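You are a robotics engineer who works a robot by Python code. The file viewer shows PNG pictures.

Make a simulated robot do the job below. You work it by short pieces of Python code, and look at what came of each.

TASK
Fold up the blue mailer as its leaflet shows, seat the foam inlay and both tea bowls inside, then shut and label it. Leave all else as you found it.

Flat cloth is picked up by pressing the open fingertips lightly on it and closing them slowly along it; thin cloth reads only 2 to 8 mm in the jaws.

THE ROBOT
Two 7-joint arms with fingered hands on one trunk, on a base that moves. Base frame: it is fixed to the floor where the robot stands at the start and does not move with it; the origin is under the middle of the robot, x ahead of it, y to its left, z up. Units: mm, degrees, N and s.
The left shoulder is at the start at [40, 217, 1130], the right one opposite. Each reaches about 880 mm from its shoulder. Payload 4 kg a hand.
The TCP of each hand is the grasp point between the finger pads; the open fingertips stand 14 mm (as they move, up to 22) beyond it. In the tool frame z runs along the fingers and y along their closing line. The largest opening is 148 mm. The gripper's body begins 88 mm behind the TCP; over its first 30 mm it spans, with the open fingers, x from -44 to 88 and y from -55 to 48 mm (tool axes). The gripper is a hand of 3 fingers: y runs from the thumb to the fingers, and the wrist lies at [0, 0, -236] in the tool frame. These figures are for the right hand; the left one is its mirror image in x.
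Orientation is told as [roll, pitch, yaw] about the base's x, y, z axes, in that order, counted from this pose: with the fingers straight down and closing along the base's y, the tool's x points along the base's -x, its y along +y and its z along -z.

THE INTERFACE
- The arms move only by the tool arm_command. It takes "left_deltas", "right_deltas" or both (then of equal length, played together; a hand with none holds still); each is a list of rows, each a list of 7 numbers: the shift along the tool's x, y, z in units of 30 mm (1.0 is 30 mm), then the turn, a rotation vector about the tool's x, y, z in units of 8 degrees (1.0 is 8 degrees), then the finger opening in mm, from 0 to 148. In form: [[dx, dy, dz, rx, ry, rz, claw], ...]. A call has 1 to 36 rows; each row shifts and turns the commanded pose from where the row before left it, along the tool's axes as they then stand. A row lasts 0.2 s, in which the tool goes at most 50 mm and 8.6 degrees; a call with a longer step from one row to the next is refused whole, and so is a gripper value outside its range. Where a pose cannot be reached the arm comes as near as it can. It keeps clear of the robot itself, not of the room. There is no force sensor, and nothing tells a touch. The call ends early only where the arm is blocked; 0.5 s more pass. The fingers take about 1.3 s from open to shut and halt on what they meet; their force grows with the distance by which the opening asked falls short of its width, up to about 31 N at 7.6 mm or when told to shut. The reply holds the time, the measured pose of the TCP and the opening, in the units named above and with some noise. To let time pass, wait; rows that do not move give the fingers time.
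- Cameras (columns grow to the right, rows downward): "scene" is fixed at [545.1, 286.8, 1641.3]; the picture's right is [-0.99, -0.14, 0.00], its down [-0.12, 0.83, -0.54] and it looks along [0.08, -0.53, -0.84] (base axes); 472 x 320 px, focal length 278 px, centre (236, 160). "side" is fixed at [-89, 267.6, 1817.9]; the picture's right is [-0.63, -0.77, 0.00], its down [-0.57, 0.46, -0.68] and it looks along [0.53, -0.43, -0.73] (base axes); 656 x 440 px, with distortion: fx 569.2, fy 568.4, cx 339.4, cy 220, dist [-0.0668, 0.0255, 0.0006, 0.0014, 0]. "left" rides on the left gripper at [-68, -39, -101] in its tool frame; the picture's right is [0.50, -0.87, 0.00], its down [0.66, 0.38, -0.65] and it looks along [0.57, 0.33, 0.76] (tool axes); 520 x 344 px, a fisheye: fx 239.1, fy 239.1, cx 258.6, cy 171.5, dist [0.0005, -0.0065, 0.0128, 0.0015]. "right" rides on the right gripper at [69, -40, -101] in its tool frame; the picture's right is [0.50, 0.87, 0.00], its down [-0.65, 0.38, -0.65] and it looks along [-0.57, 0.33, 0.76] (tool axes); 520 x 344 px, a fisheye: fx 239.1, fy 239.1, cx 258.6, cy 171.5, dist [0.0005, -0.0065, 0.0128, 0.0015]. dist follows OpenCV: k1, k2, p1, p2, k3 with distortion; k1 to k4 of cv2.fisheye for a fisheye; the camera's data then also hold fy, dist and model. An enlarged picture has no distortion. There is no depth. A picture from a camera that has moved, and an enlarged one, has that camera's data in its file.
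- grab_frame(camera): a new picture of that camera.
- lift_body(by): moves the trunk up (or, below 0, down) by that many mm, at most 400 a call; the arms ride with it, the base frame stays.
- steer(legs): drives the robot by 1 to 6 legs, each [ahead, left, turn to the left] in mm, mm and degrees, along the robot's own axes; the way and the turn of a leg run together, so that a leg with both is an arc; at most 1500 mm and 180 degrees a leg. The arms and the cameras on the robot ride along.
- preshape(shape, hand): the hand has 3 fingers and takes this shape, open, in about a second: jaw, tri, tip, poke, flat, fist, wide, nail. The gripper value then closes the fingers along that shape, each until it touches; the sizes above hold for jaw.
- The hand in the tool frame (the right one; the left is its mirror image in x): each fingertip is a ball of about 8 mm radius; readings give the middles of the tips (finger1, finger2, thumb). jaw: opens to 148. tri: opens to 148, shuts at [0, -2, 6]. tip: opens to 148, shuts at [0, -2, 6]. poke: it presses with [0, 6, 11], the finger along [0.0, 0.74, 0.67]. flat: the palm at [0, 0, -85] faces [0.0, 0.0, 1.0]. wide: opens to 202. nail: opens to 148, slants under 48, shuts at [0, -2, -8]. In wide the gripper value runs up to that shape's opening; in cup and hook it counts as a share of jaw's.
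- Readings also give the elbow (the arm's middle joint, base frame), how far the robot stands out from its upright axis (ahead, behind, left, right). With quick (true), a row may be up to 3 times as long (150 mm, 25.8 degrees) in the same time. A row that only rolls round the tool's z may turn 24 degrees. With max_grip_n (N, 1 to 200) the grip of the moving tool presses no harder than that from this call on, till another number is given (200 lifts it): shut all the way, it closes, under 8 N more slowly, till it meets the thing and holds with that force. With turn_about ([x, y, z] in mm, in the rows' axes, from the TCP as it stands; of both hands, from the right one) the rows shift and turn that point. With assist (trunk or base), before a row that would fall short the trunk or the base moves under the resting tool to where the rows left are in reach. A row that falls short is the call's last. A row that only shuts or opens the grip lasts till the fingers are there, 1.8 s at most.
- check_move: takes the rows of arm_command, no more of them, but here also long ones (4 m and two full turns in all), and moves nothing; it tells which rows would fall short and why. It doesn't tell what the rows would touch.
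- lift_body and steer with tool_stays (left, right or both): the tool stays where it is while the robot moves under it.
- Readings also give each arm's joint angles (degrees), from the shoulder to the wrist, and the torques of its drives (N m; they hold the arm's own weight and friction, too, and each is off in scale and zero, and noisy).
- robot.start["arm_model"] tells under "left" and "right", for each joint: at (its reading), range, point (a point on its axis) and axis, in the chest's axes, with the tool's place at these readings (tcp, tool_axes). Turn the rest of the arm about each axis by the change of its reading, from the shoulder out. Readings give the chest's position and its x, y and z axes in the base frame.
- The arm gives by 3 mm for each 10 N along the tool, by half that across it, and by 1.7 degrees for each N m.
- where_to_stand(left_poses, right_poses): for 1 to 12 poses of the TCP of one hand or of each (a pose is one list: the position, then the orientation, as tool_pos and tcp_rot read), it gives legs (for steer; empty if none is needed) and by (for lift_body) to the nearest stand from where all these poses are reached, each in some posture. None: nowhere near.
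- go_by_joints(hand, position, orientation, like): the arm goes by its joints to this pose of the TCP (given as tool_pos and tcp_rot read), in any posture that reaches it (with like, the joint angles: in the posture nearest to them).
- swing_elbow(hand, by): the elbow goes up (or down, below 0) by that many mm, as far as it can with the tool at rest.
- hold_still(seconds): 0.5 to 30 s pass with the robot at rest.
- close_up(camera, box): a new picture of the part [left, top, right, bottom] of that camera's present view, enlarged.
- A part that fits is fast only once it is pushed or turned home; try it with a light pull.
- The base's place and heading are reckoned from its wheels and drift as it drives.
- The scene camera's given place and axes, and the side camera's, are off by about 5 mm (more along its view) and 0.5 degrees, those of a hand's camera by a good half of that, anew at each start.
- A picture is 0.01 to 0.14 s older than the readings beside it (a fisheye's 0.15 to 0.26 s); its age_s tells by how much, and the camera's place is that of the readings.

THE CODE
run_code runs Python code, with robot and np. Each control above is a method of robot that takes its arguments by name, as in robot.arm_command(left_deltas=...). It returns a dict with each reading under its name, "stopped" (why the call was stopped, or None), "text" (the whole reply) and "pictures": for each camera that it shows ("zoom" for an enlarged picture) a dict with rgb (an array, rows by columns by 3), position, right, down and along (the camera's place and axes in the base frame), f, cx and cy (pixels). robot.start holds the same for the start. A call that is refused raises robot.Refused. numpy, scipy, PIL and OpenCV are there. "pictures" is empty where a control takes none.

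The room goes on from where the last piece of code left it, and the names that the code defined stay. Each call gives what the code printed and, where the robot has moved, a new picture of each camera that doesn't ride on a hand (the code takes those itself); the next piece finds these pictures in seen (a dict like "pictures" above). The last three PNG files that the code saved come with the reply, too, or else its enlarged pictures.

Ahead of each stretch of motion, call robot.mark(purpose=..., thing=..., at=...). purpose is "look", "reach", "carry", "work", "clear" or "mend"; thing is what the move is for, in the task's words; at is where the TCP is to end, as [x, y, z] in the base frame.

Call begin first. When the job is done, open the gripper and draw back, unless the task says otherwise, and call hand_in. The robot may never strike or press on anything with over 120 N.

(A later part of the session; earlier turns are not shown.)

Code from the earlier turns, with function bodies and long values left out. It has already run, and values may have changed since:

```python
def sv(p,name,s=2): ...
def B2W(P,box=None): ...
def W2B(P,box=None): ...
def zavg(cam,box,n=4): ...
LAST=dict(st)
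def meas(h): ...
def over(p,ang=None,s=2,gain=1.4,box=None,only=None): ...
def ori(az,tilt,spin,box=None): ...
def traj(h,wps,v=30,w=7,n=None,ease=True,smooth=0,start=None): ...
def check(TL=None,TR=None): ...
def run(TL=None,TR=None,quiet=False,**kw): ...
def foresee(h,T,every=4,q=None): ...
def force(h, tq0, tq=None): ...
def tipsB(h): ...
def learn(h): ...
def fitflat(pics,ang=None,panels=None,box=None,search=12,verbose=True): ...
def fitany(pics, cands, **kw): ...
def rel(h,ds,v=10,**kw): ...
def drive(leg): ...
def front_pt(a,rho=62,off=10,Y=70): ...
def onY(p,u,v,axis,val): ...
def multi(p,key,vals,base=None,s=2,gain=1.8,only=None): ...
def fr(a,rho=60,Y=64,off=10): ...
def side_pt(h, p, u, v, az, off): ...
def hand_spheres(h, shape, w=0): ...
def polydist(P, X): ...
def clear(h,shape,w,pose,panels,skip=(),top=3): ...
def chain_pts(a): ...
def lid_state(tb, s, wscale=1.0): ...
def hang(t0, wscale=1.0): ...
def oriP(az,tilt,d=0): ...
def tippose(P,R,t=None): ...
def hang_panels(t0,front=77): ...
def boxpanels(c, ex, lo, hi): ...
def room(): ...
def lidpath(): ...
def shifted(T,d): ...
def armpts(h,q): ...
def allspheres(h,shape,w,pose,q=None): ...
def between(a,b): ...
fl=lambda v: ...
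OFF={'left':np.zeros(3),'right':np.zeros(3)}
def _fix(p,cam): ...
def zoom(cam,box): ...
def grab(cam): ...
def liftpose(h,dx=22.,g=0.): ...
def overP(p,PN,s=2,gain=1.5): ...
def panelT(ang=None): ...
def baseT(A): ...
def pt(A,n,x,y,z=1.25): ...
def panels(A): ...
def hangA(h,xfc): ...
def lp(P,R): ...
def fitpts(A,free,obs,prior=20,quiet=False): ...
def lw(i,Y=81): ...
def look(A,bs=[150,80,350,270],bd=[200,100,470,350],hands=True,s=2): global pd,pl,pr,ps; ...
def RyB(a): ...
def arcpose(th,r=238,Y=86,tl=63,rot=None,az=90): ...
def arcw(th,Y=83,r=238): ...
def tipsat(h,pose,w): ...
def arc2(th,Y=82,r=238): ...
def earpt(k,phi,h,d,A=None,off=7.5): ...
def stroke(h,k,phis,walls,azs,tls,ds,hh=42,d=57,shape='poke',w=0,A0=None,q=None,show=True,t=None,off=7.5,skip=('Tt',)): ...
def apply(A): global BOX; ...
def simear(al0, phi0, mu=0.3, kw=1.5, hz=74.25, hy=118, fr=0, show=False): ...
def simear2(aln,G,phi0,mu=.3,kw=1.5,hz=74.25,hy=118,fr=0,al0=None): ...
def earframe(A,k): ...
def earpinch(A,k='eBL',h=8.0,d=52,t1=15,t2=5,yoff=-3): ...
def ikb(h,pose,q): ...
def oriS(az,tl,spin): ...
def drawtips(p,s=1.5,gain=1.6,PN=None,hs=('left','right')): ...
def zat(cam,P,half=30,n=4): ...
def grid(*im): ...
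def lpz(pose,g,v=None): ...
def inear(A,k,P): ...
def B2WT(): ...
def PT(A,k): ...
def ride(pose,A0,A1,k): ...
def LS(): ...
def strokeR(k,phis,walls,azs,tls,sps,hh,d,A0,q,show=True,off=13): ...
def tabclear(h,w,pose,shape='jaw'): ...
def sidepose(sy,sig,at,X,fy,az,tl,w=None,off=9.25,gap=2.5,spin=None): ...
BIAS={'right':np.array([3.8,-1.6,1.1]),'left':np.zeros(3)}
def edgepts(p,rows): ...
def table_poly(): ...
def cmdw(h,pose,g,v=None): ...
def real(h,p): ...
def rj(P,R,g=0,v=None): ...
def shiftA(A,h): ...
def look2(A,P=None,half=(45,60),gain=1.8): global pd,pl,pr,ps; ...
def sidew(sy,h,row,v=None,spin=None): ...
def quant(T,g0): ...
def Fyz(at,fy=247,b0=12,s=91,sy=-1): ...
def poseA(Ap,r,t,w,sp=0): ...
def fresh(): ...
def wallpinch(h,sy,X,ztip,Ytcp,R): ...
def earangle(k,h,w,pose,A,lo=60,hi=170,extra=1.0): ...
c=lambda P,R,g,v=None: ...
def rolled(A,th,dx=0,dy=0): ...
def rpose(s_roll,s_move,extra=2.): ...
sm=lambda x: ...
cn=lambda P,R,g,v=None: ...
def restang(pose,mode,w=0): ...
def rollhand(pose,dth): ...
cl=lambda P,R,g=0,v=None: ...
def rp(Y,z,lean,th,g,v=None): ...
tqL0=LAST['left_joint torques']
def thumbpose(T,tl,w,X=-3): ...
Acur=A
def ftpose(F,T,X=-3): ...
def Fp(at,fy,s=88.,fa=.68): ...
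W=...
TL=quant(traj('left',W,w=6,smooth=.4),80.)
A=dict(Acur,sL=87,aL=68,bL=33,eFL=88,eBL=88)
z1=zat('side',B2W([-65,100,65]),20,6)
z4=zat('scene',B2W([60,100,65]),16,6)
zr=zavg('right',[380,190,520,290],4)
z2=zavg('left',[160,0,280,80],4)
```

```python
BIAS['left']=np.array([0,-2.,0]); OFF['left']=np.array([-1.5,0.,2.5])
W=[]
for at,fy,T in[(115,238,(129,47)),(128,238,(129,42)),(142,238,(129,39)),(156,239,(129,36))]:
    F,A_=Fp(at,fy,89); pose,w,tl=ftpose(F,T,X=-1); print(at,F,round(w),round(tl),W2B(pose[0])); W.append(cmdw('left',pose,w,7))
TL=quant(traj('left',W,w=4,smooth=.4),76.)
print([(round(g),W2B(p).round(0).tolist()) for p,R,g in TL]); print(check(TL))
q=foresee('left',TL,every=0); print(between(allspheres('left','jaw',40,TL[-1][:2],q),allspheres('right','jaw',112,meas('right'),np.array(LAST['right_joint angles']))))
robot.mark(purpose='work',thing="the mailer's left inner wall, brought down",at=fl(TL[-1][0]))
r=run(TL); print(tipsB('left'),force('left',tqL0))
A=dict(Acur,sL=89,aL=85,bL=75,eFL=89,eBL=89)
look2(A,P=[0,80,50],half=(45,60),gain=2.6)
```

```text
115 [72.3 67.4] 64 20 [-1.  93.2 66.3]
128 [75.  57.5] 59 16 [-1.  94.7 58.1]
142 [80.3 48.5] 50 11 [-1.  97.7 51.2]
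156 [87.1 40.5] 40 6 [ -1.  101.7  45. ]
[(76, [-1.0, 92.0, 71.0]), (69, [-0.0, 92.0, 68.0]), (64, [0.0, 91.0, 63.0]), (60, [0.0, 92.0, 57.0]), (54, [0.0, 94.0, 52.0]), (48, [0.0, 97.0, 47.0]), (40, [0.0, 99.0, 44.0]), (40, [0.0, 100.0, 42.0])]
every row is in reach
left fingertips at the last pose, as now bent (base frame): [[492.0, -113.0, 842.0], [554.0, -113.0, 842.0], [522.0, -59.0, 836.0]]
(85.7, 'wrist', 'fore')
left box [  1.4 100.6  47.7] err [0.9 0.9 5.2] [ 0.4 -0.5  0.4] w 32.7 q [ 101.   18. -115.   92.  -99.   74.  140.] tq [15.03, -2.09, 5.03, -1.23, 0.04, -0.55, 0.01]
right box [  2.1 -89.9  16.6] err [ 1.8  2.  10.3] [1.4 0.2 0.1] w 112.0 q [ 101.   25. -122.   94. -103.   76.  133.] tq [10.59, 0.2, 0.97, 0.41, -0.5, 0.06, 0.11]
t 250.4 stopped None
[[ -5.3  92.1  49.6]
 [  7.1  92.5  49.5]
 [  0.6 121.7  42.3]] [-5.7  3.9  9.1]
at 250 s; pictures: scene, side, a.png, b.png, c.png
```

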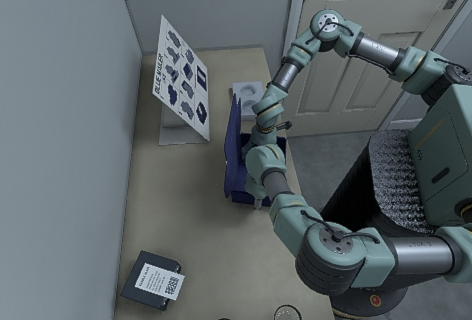

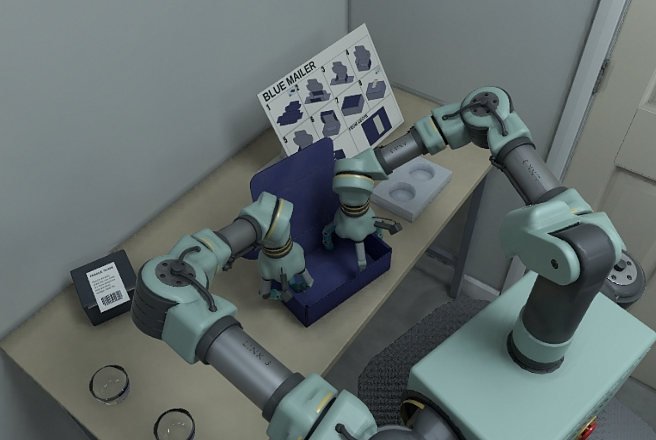

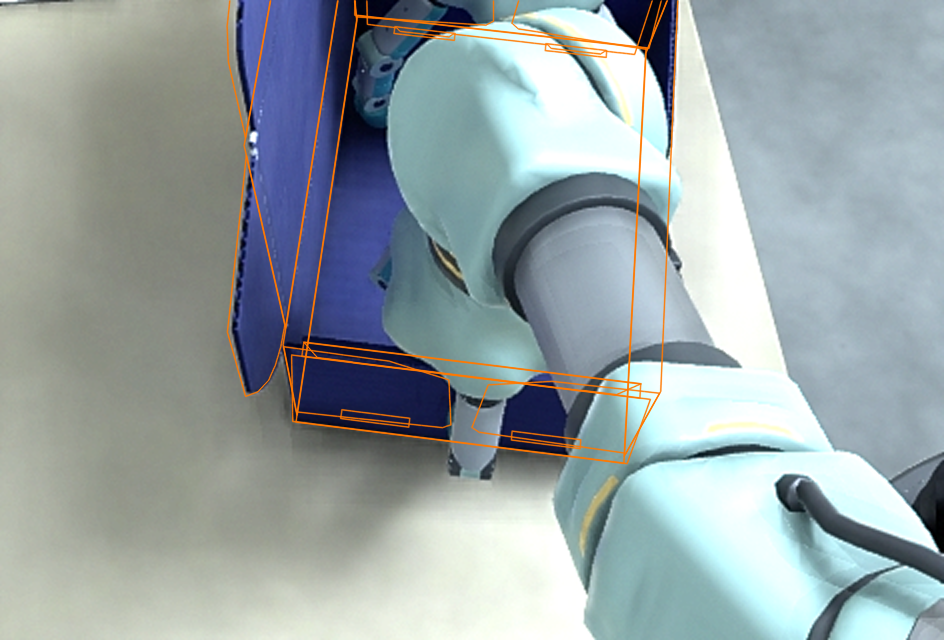

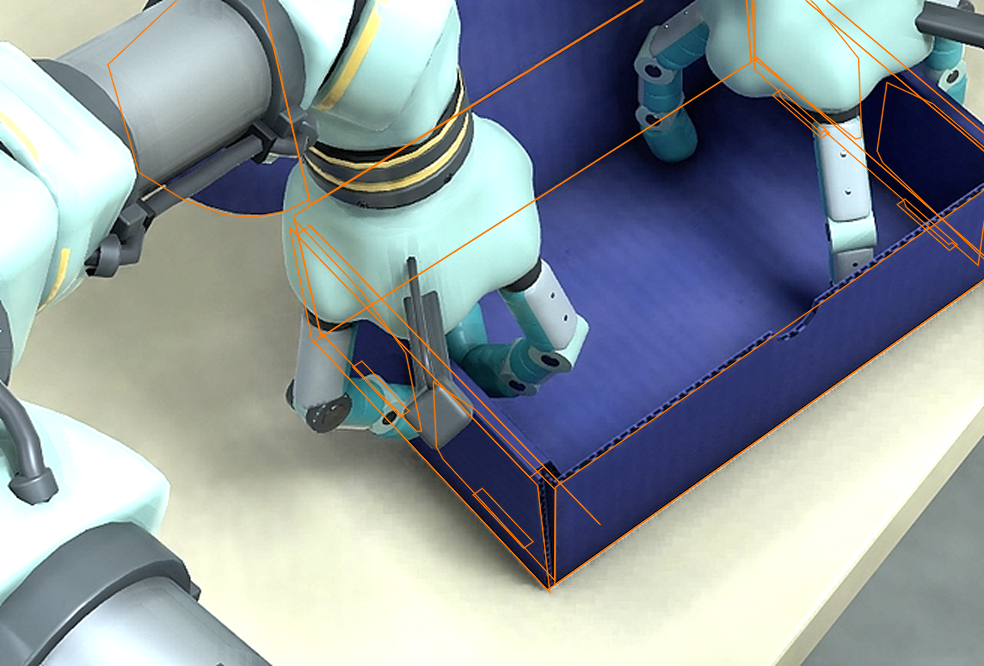

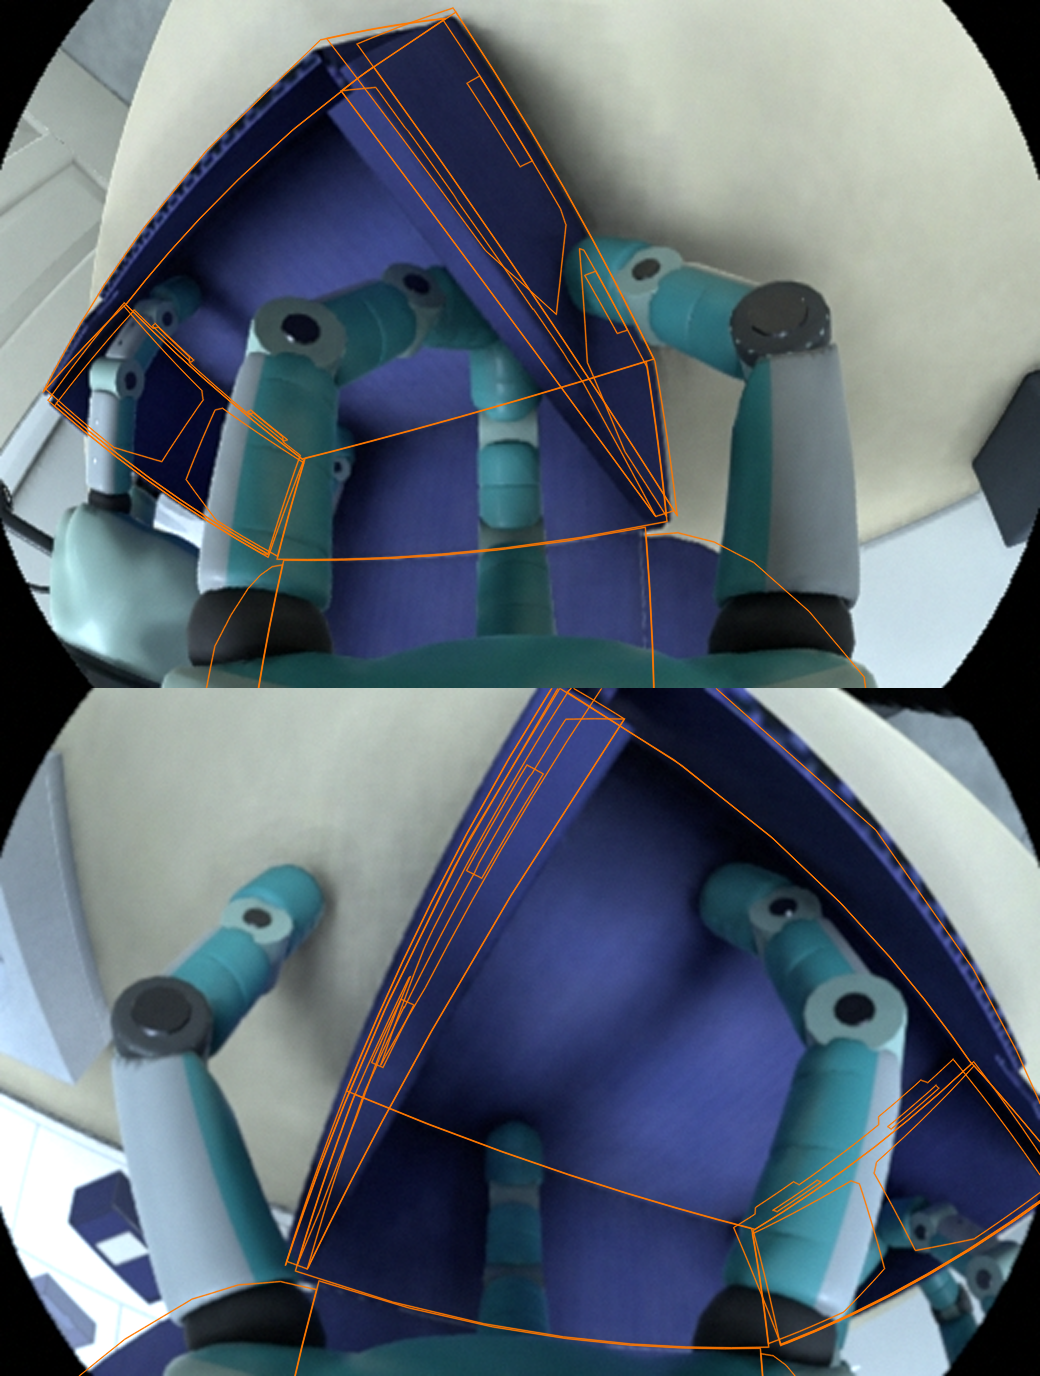

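```python
W=[cmdw('left',(B2W([0,110,47]),ori(90,0,180)),0.,3)]
TL=traj('left',W,w=2,n=5); TL=[(p,R,[30.,20.,0.,0.,0.][i]) for i,(p,R,g) in enumerate(TL)]
robot.mark(purpose='work',thing="the mailer's left inner wall, pressed out against the ears",at=fl(TL[-1][0]))
r=run(TL); print(tipsB('left'),force('left',tqL0))
A=dict(Acur,sL=90,aL=90,bL=90,eFL=90,eBL=90)
look2(A,P=[0,80,50],half=(45,60),gain=2.6)
```

```text
left box [  1.5 104.8  48.8] err [ 0.1 -3.2  4.3] [-0.7 -0.3 -0. ] w 30.7 q [ 103.   14. -118.   90.  -98.   76.  140.] tq [18.21, 2.72, 2.1, -2.51, -0.57, 1.15, -0.02]
right box [  2.6 -89.3  16.2] err [2.3 2.7 9.9] [ 1.5 -0.4  0.1] w 113.2 q [ 101.   25. -122.   94. -104.   76.  134.] tq [9.71, 0.5, 0.13, 0.01, -0.74, 0.22, 0.07]
t 251.7 stopped None
[[ -4.4  95.6  50.1]
 [  6.4  94.7  50. ]
 [  2.2 123.5  45.2]] [-5.  -7.7  3.3]
at 252 s; pictures: scene, side, a.png, b.png, c.png
```

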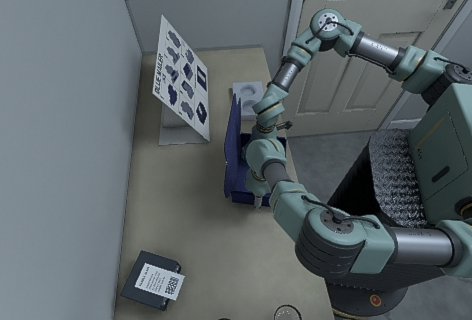

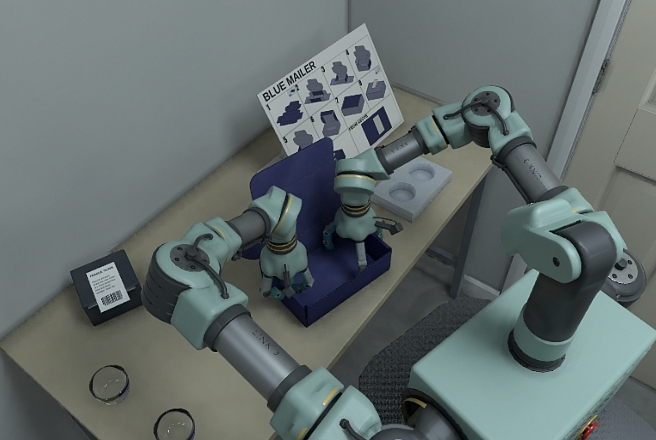

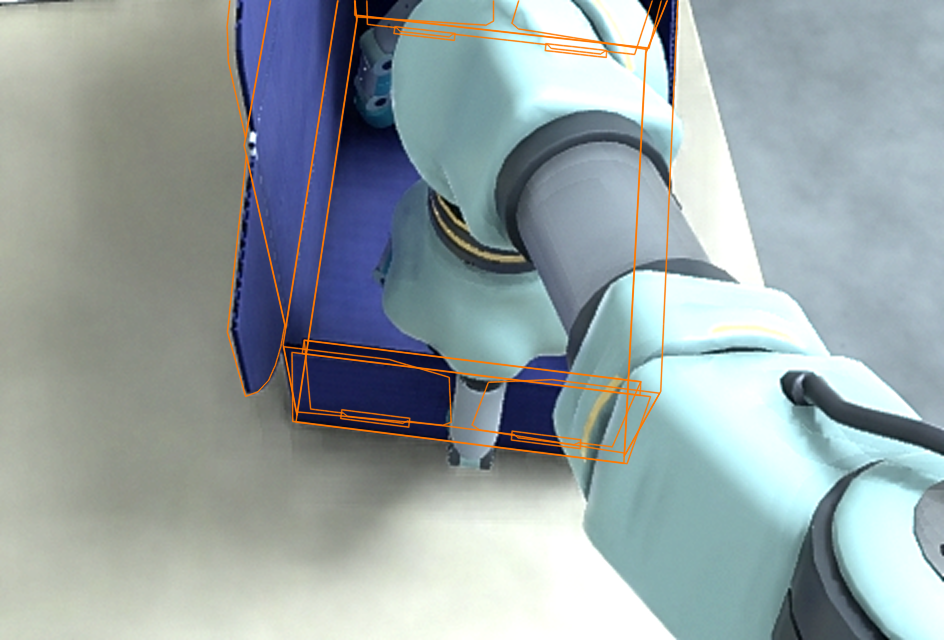

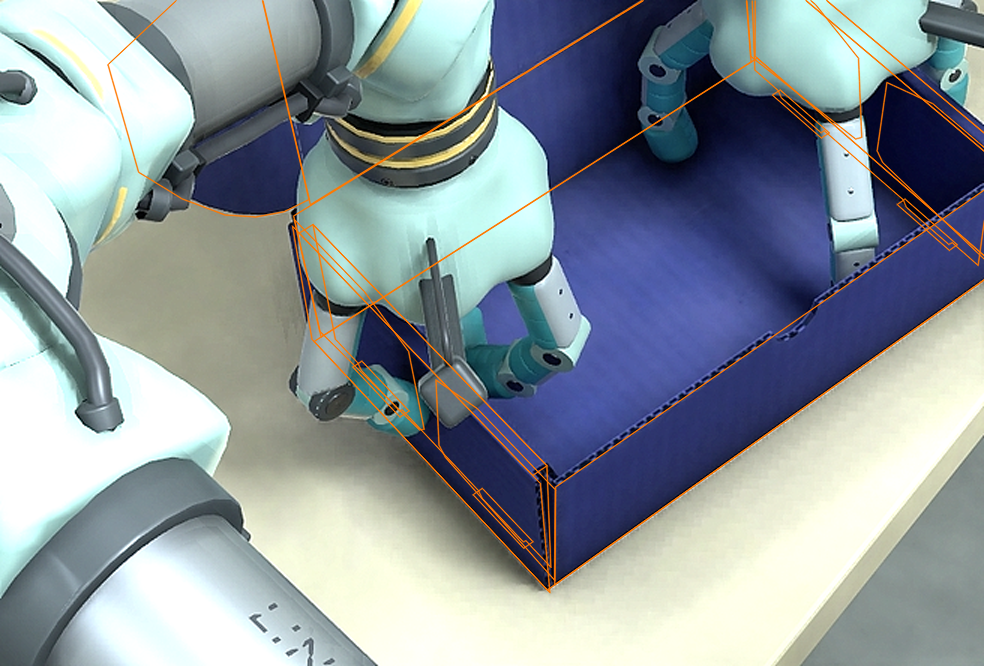

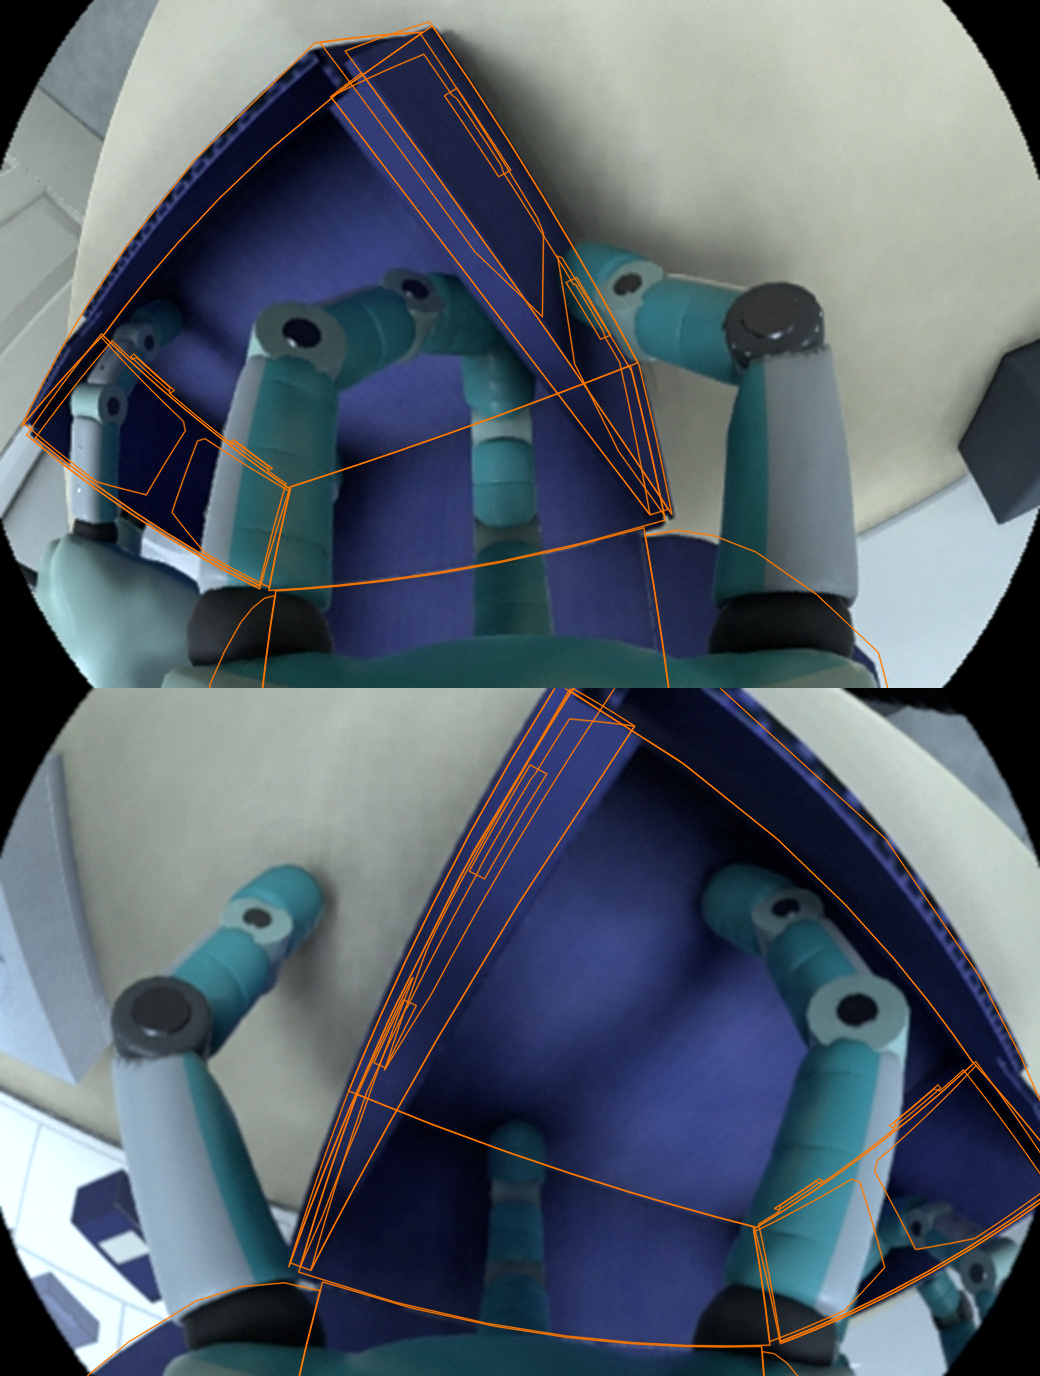

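```python
R180=ori(90,0,180)
c=lambda P,g,v=None: cmdw('left',(B2W(P),R180),g,v)
TL=[c([0,104,47],44.),c([0,101,46],46.),c([0,100,40],46.),c([0,100,32],46.),c([0,100,27],46.),c([0,101,26],46.),c([0,104,26],30.),c([0,107,26],12.),c([0,109,26],0.),c([0,110,26],0.),c([0,110,26],0.)]
print(check(TL))
robot.mark(purpose='work',thing="the mailer's left inner wall, pressed out near its tabs",at=fl(TL[-1][0]))
r=run(TL); print(tipsB('left'),force('left',tqL0))
look2(A,P=[0,80,50],half=(45,60),gain=2.6)
```

```text
every row is in reach
left fingertips at the last pose, as now bent (base frame): [[517.0, -96.0, 828.0], [528.0, -96.0, 828.0], [523.0, -67.0, 824.0]]
left box [ -0.3 101.3  27.6] err [-1.7 -6.7  4.1] [-0.5 -0.2 -0.3] w 23.1 q [ 100.   13. -119.   89.  -99.   75.  140.] tq [17.79, 4.48, 1.13, -2.22, -0.62, 1.93, -0.08]
right box [  1.7 -88.1  16.6] err [ 1.3  3.8 10.3] [ 1.5 -0.1  0.2] w 112.7 q [ 101.   25. -122.   94. -104.   76.  133.] tq [10.53, 0.65, 0.34, -0.08, -0.91, 0.35, 0.1]
t 254.4 stopped None
[[-19.8  85.6  18.4]
 [ 18.2  85.5  18.9]
 [  0.2 125.5  21.4]] [ -3.9 -11.5   2.6]
at 255 s; pictures: scene, side, a.png, b.png, c.png
```

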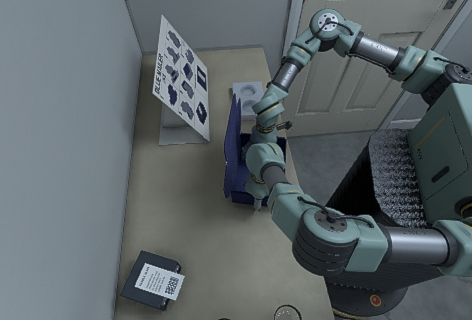

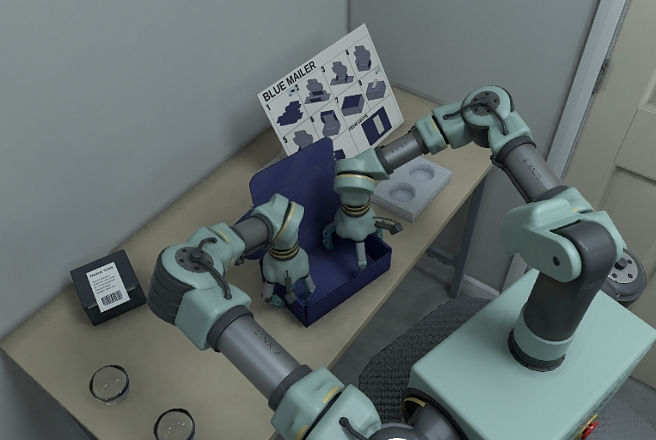

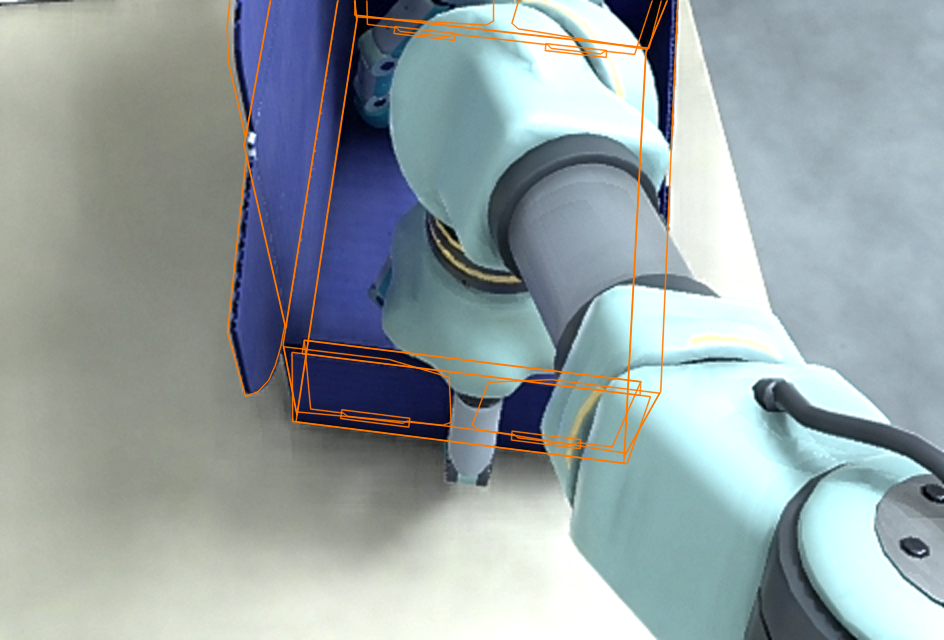

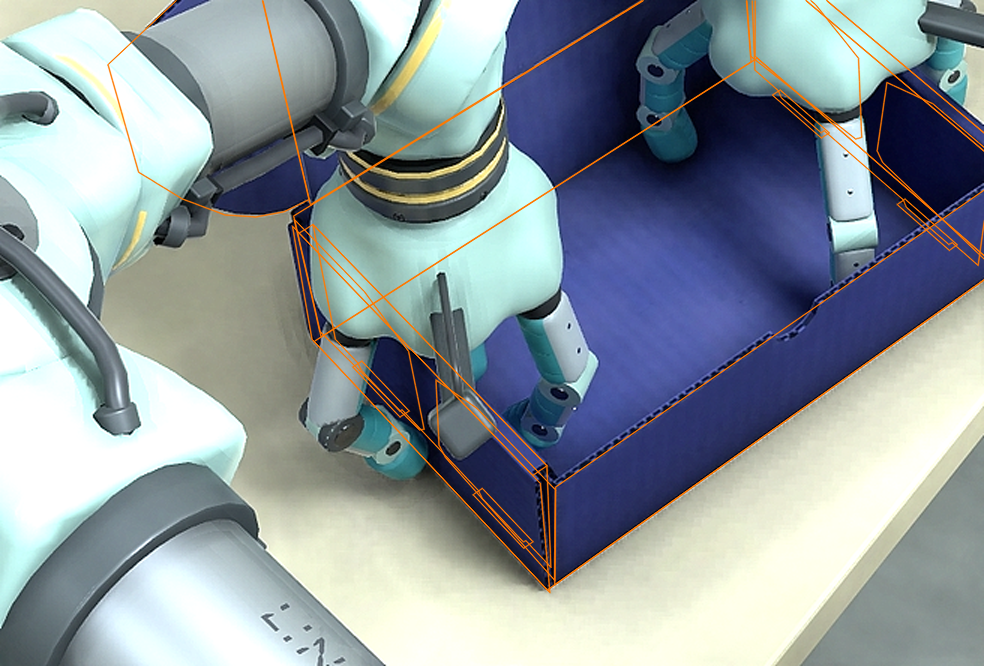

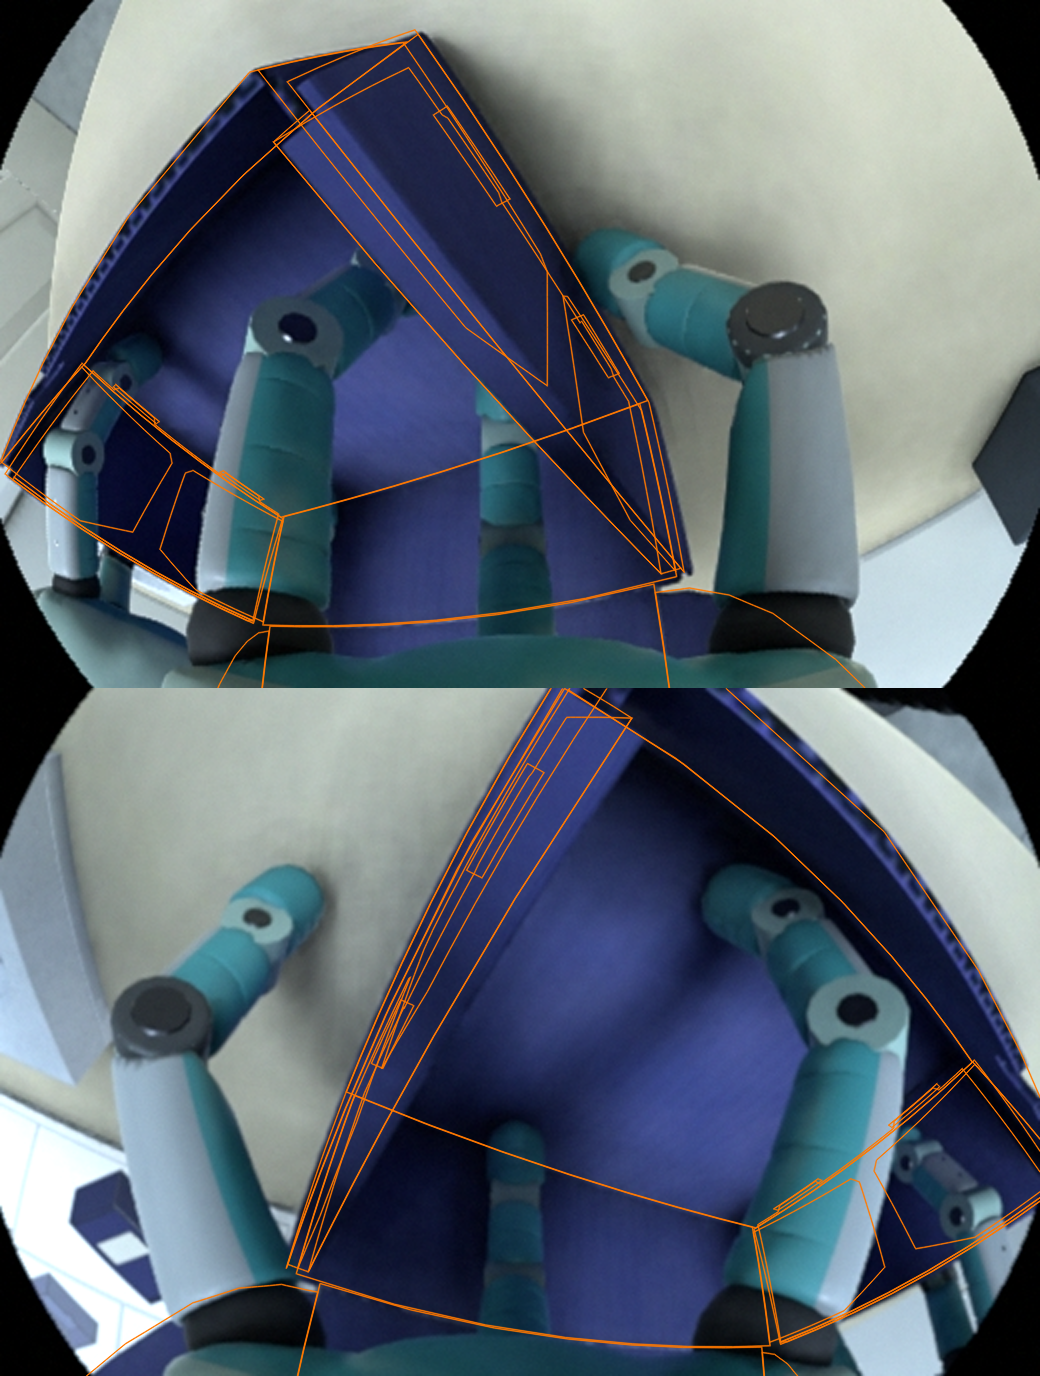

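```python
z1=zat('side',B2W([-72,112,70]),10,8); z4=zat('scene',B2W([72,112,70]),10,8); zr=zavg('right',[400,185,520,265],6); z2=zavg('left',[120,20,210,80],6); z3=zavg('left',[290,245,380,305],6)
A=dict(Acur,sL=89,aL=100,bL=65,eFL=89,eBL=89)
sv(np.vstack([over(z1,False,1.4,3.2)[:600,:900],over(z4,False,2,3.2)[:600,:900]]),'a.png',1); sv(over(zr,False,2,5),'b.png',1); sv(np.vstack([over(z2,False,1.8,3.5)[:, :900],over(z3,False,1.8,3.5)[:, :900]]),'c.png',1)
```

```text
at 255 s; pictures: a.png, b.png, c.png
```

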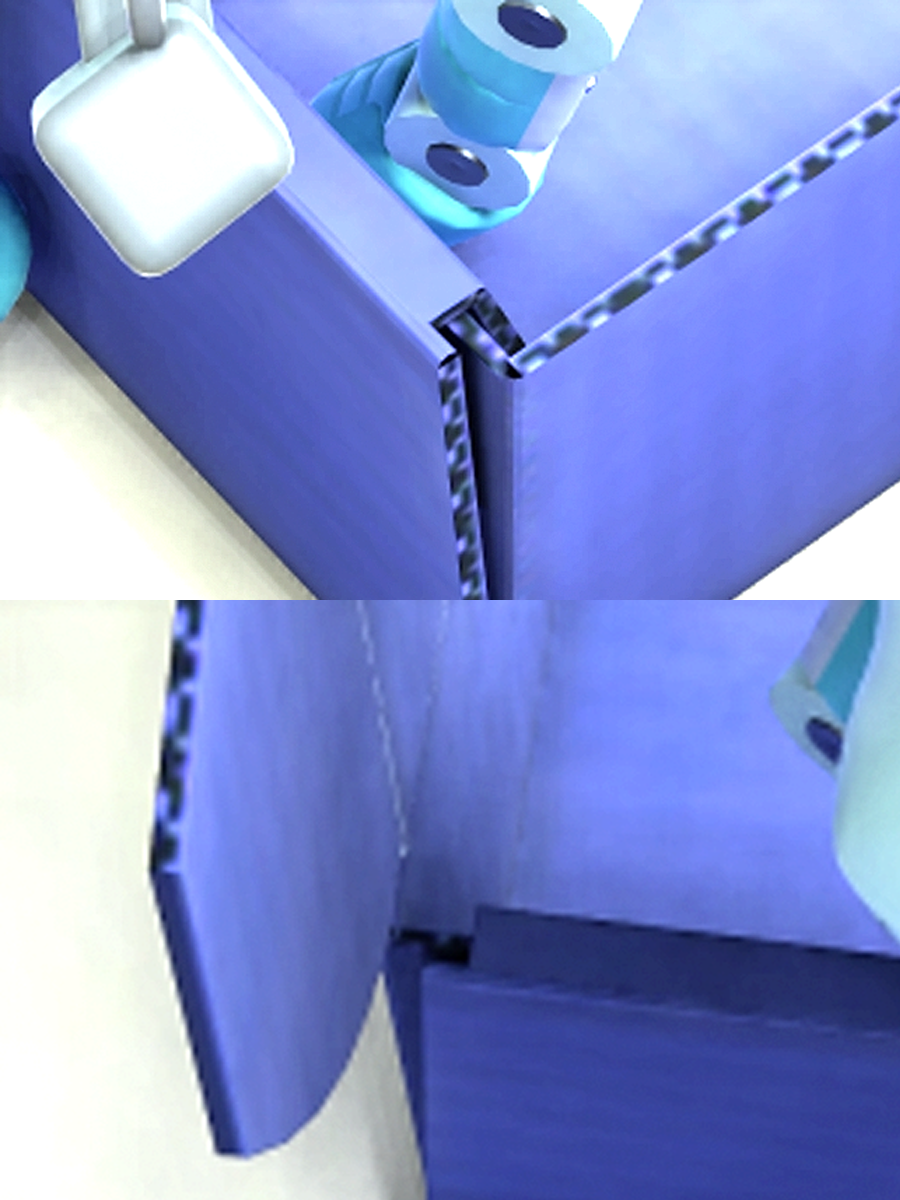

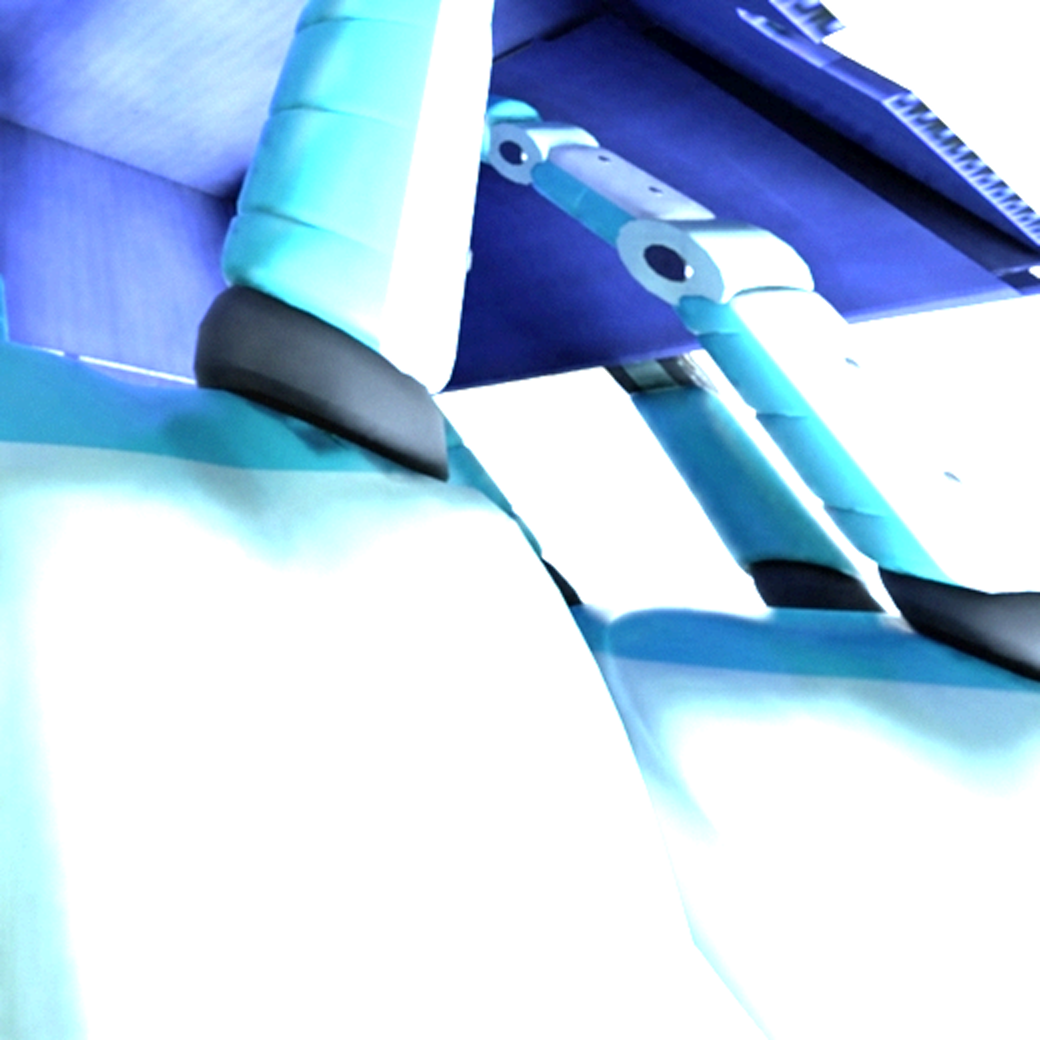

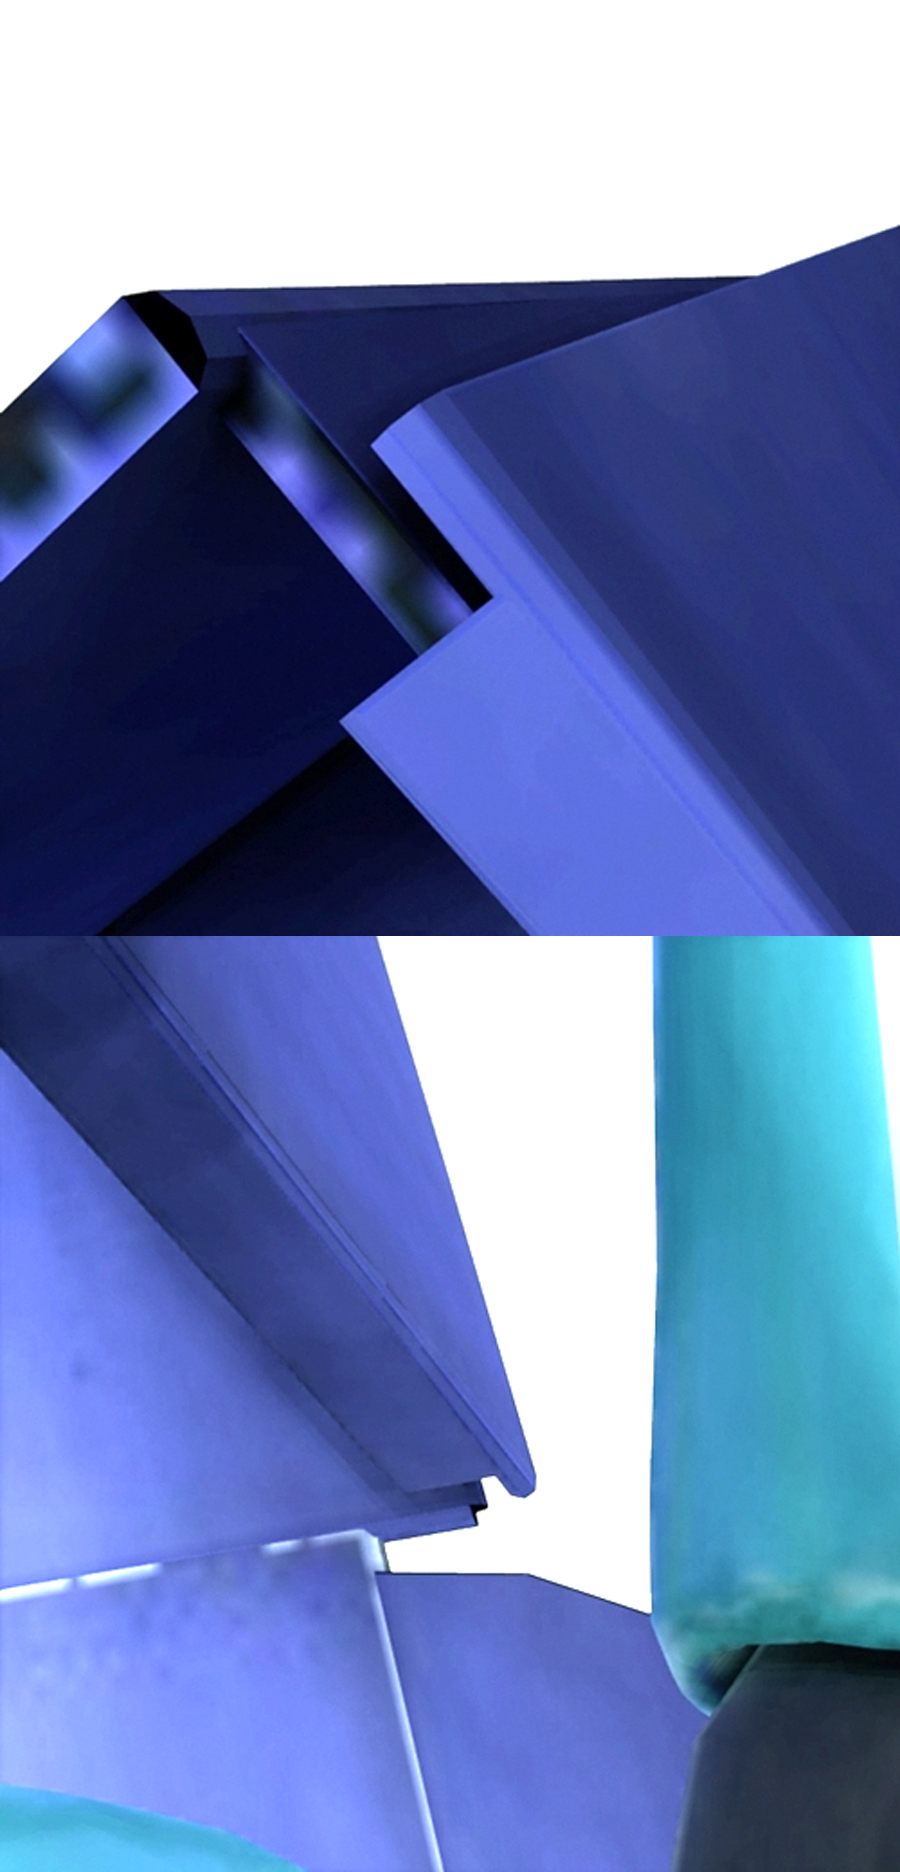

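```python
TL=traj('left',[cmdw('left',(B2W([0,110,31]),ori(90,6.5,180)),0.,3)],w=2,n=4); TL=TL+[TL[-1]]
robot.mark(purpose='work',thing="the mailer's left inner wall, eased over the base into its slots",at=fl(TL[-1][0]))
r=run(TL); print(tipsB('left'),force('left',tqL0))
z1=zat('side',B2W([-72,112,70]),10,8); zr=zavg('right',[400,170,520,250],6)
sv(over(z1,False,1.4,3.2),'a.png',1); sv(over(zr,False,1.6,4),'b.png',1)
```

```text
left box [ -0.4 107.4  25.8] err [-1.9 -0.6 -2.7] [ 0.1  0.1 -0.2] w 12.3 q [  99.   18. -116.   92.  -99.   71.  140.] tq [22.1, 1.37, 6.53, -1.9, -0.08, 0.85, 0.01]
right box [  3.3 -87.3  15.8] err [2.9 4.7 9.5] [ 1.5 -0.   0.2] w 111.9 q [ 101.   25. -122.   94. -104.   76.  133.] tq [10.4, 1.49, -0.75, -0.16, -0.93, 0.72, -0.04]
t 256.2 stopped None
[[ -4.5 103.4  19.8]
 [  4.1 103.7  22. ]
 [ -0.4 122.5  20.2]] [-3.5 -5.  -6.4]
at 256 s; pictures: scene, side, a.png, b.png
```

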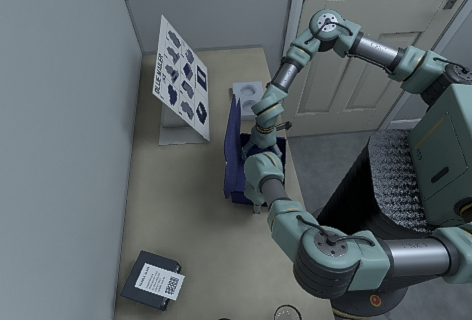

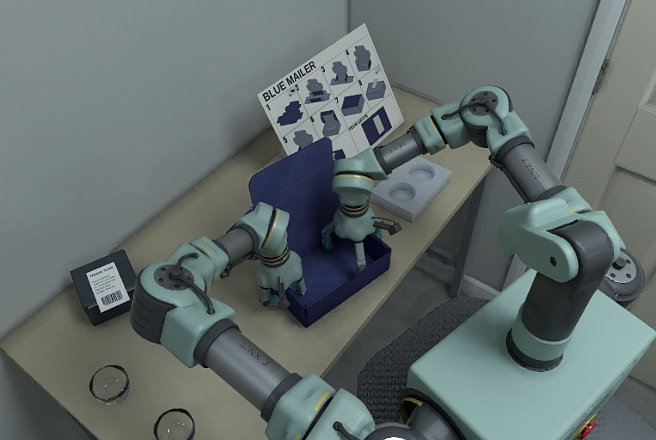

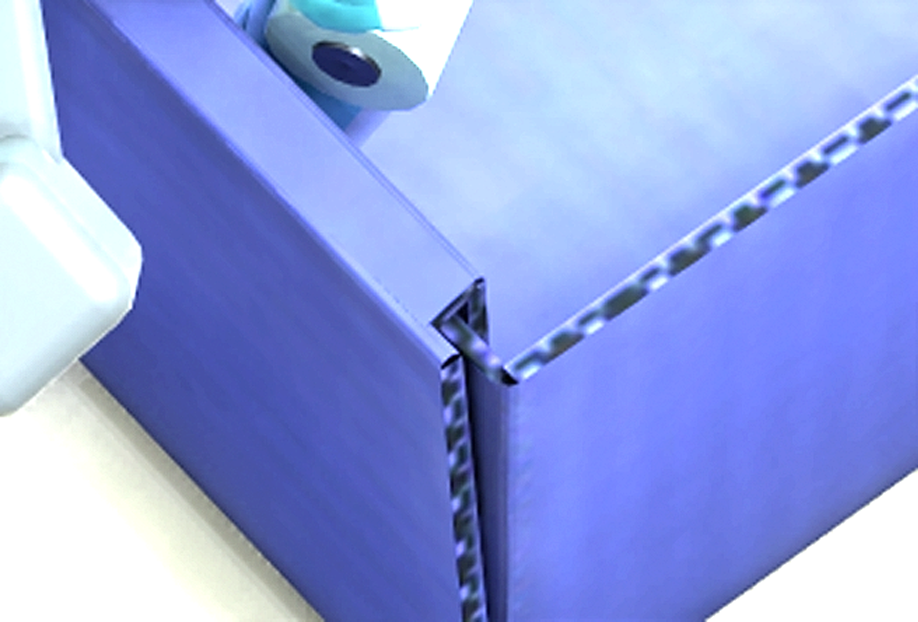

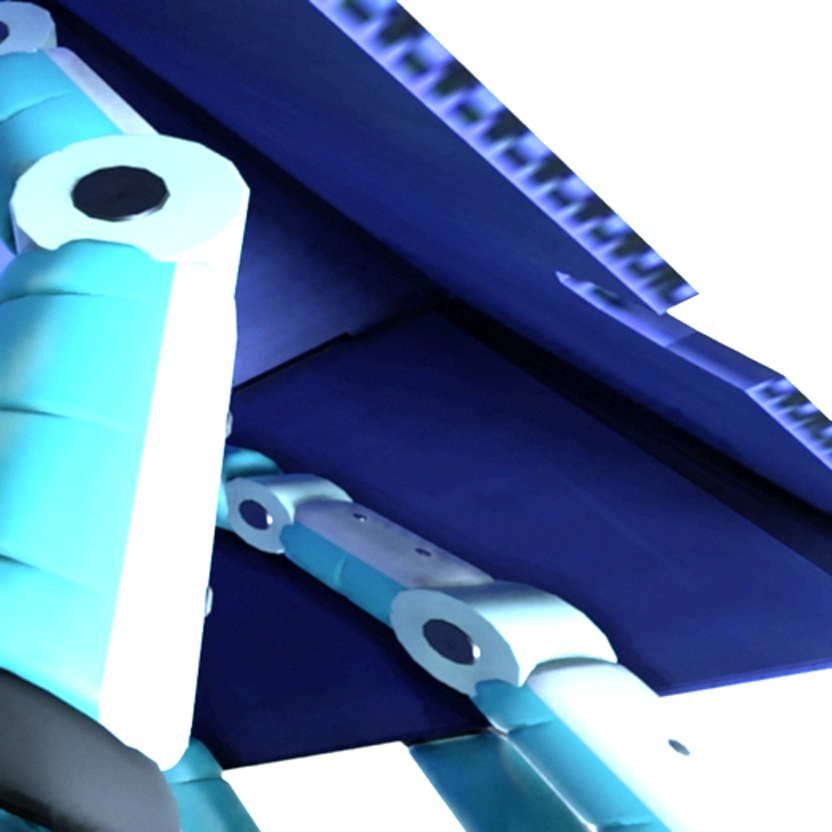

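```python
TL=traj('left',[cmdw('left',(B2W([0,110,24]),ori(90,0,180)),0.,4),cmdw('left',(B2W([0,110,15.5]),ori(90,-3,180)),0.,4)],w=3,n=5)
robot.mark(purpose='work',thing="the mailer's left inner wall, pushed down so its tabs drop into the slots",at=fl(TL[-1][0]))
r=run(TL); print(tipsB('left'),force('left',tqL0)); print(r['text'][:300])
z1=zat('side',B2W([-72,112,70]),10,8); zr=zavg('right',[400,170,520,250],6)
sv(over(z1,False,1.4,3.2),'a.png',1); sv(over(zr,False,1.6,4),'b.png',1)
```

```text
left box [  0.7 105.7  23.3] err [-0.8 -2.3 10.3] [-0.3 -0.4 -0.1] w 12.9 q [ 100.   11. -120.   88. -100.   77.  140.] tq [11.44, 0.29, 0.29, -1.8, -0.43, 0.0, -0.09]
right box [  1.8 -88.2  16.5] err [ 1.4  3.7 10.2] [ 1.4 -0.2 -0.1] w 112.0 q [ 101.   25. -122.   93. -104.   76.  133.] tq [10.24, 0.57, 0.32, -0.12, -0.47, 0.81, -0.09]
t 257.6 stopped None
[[ -3.3 103.7  18.6]
 [  5.2 102.7  19. ]
 [  0.7 123.   20.2]] [-6.6 -2.3 18.4]
t: 257.6
left_tool_pos: [523.6, -88.4, 825.3]
left_tcp_rot: [-2.7, 0.4, -179.3]
left_width: 12.9
left_shape: jaw
left_fingertips: [[-4.0, 2.2, 4.6], [4.5, 3.2, 4.2], [0.0, -17.1, 3.9]]
left_joint angles: [100.5, 11.1, -120.3, 87.7, -100.2, 76.8, 140.5]
left_joint torques: [11.44, 0.29, 0.29, -1.8, -
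at 258 s; pictures: scene, side, a.png, b.png
```

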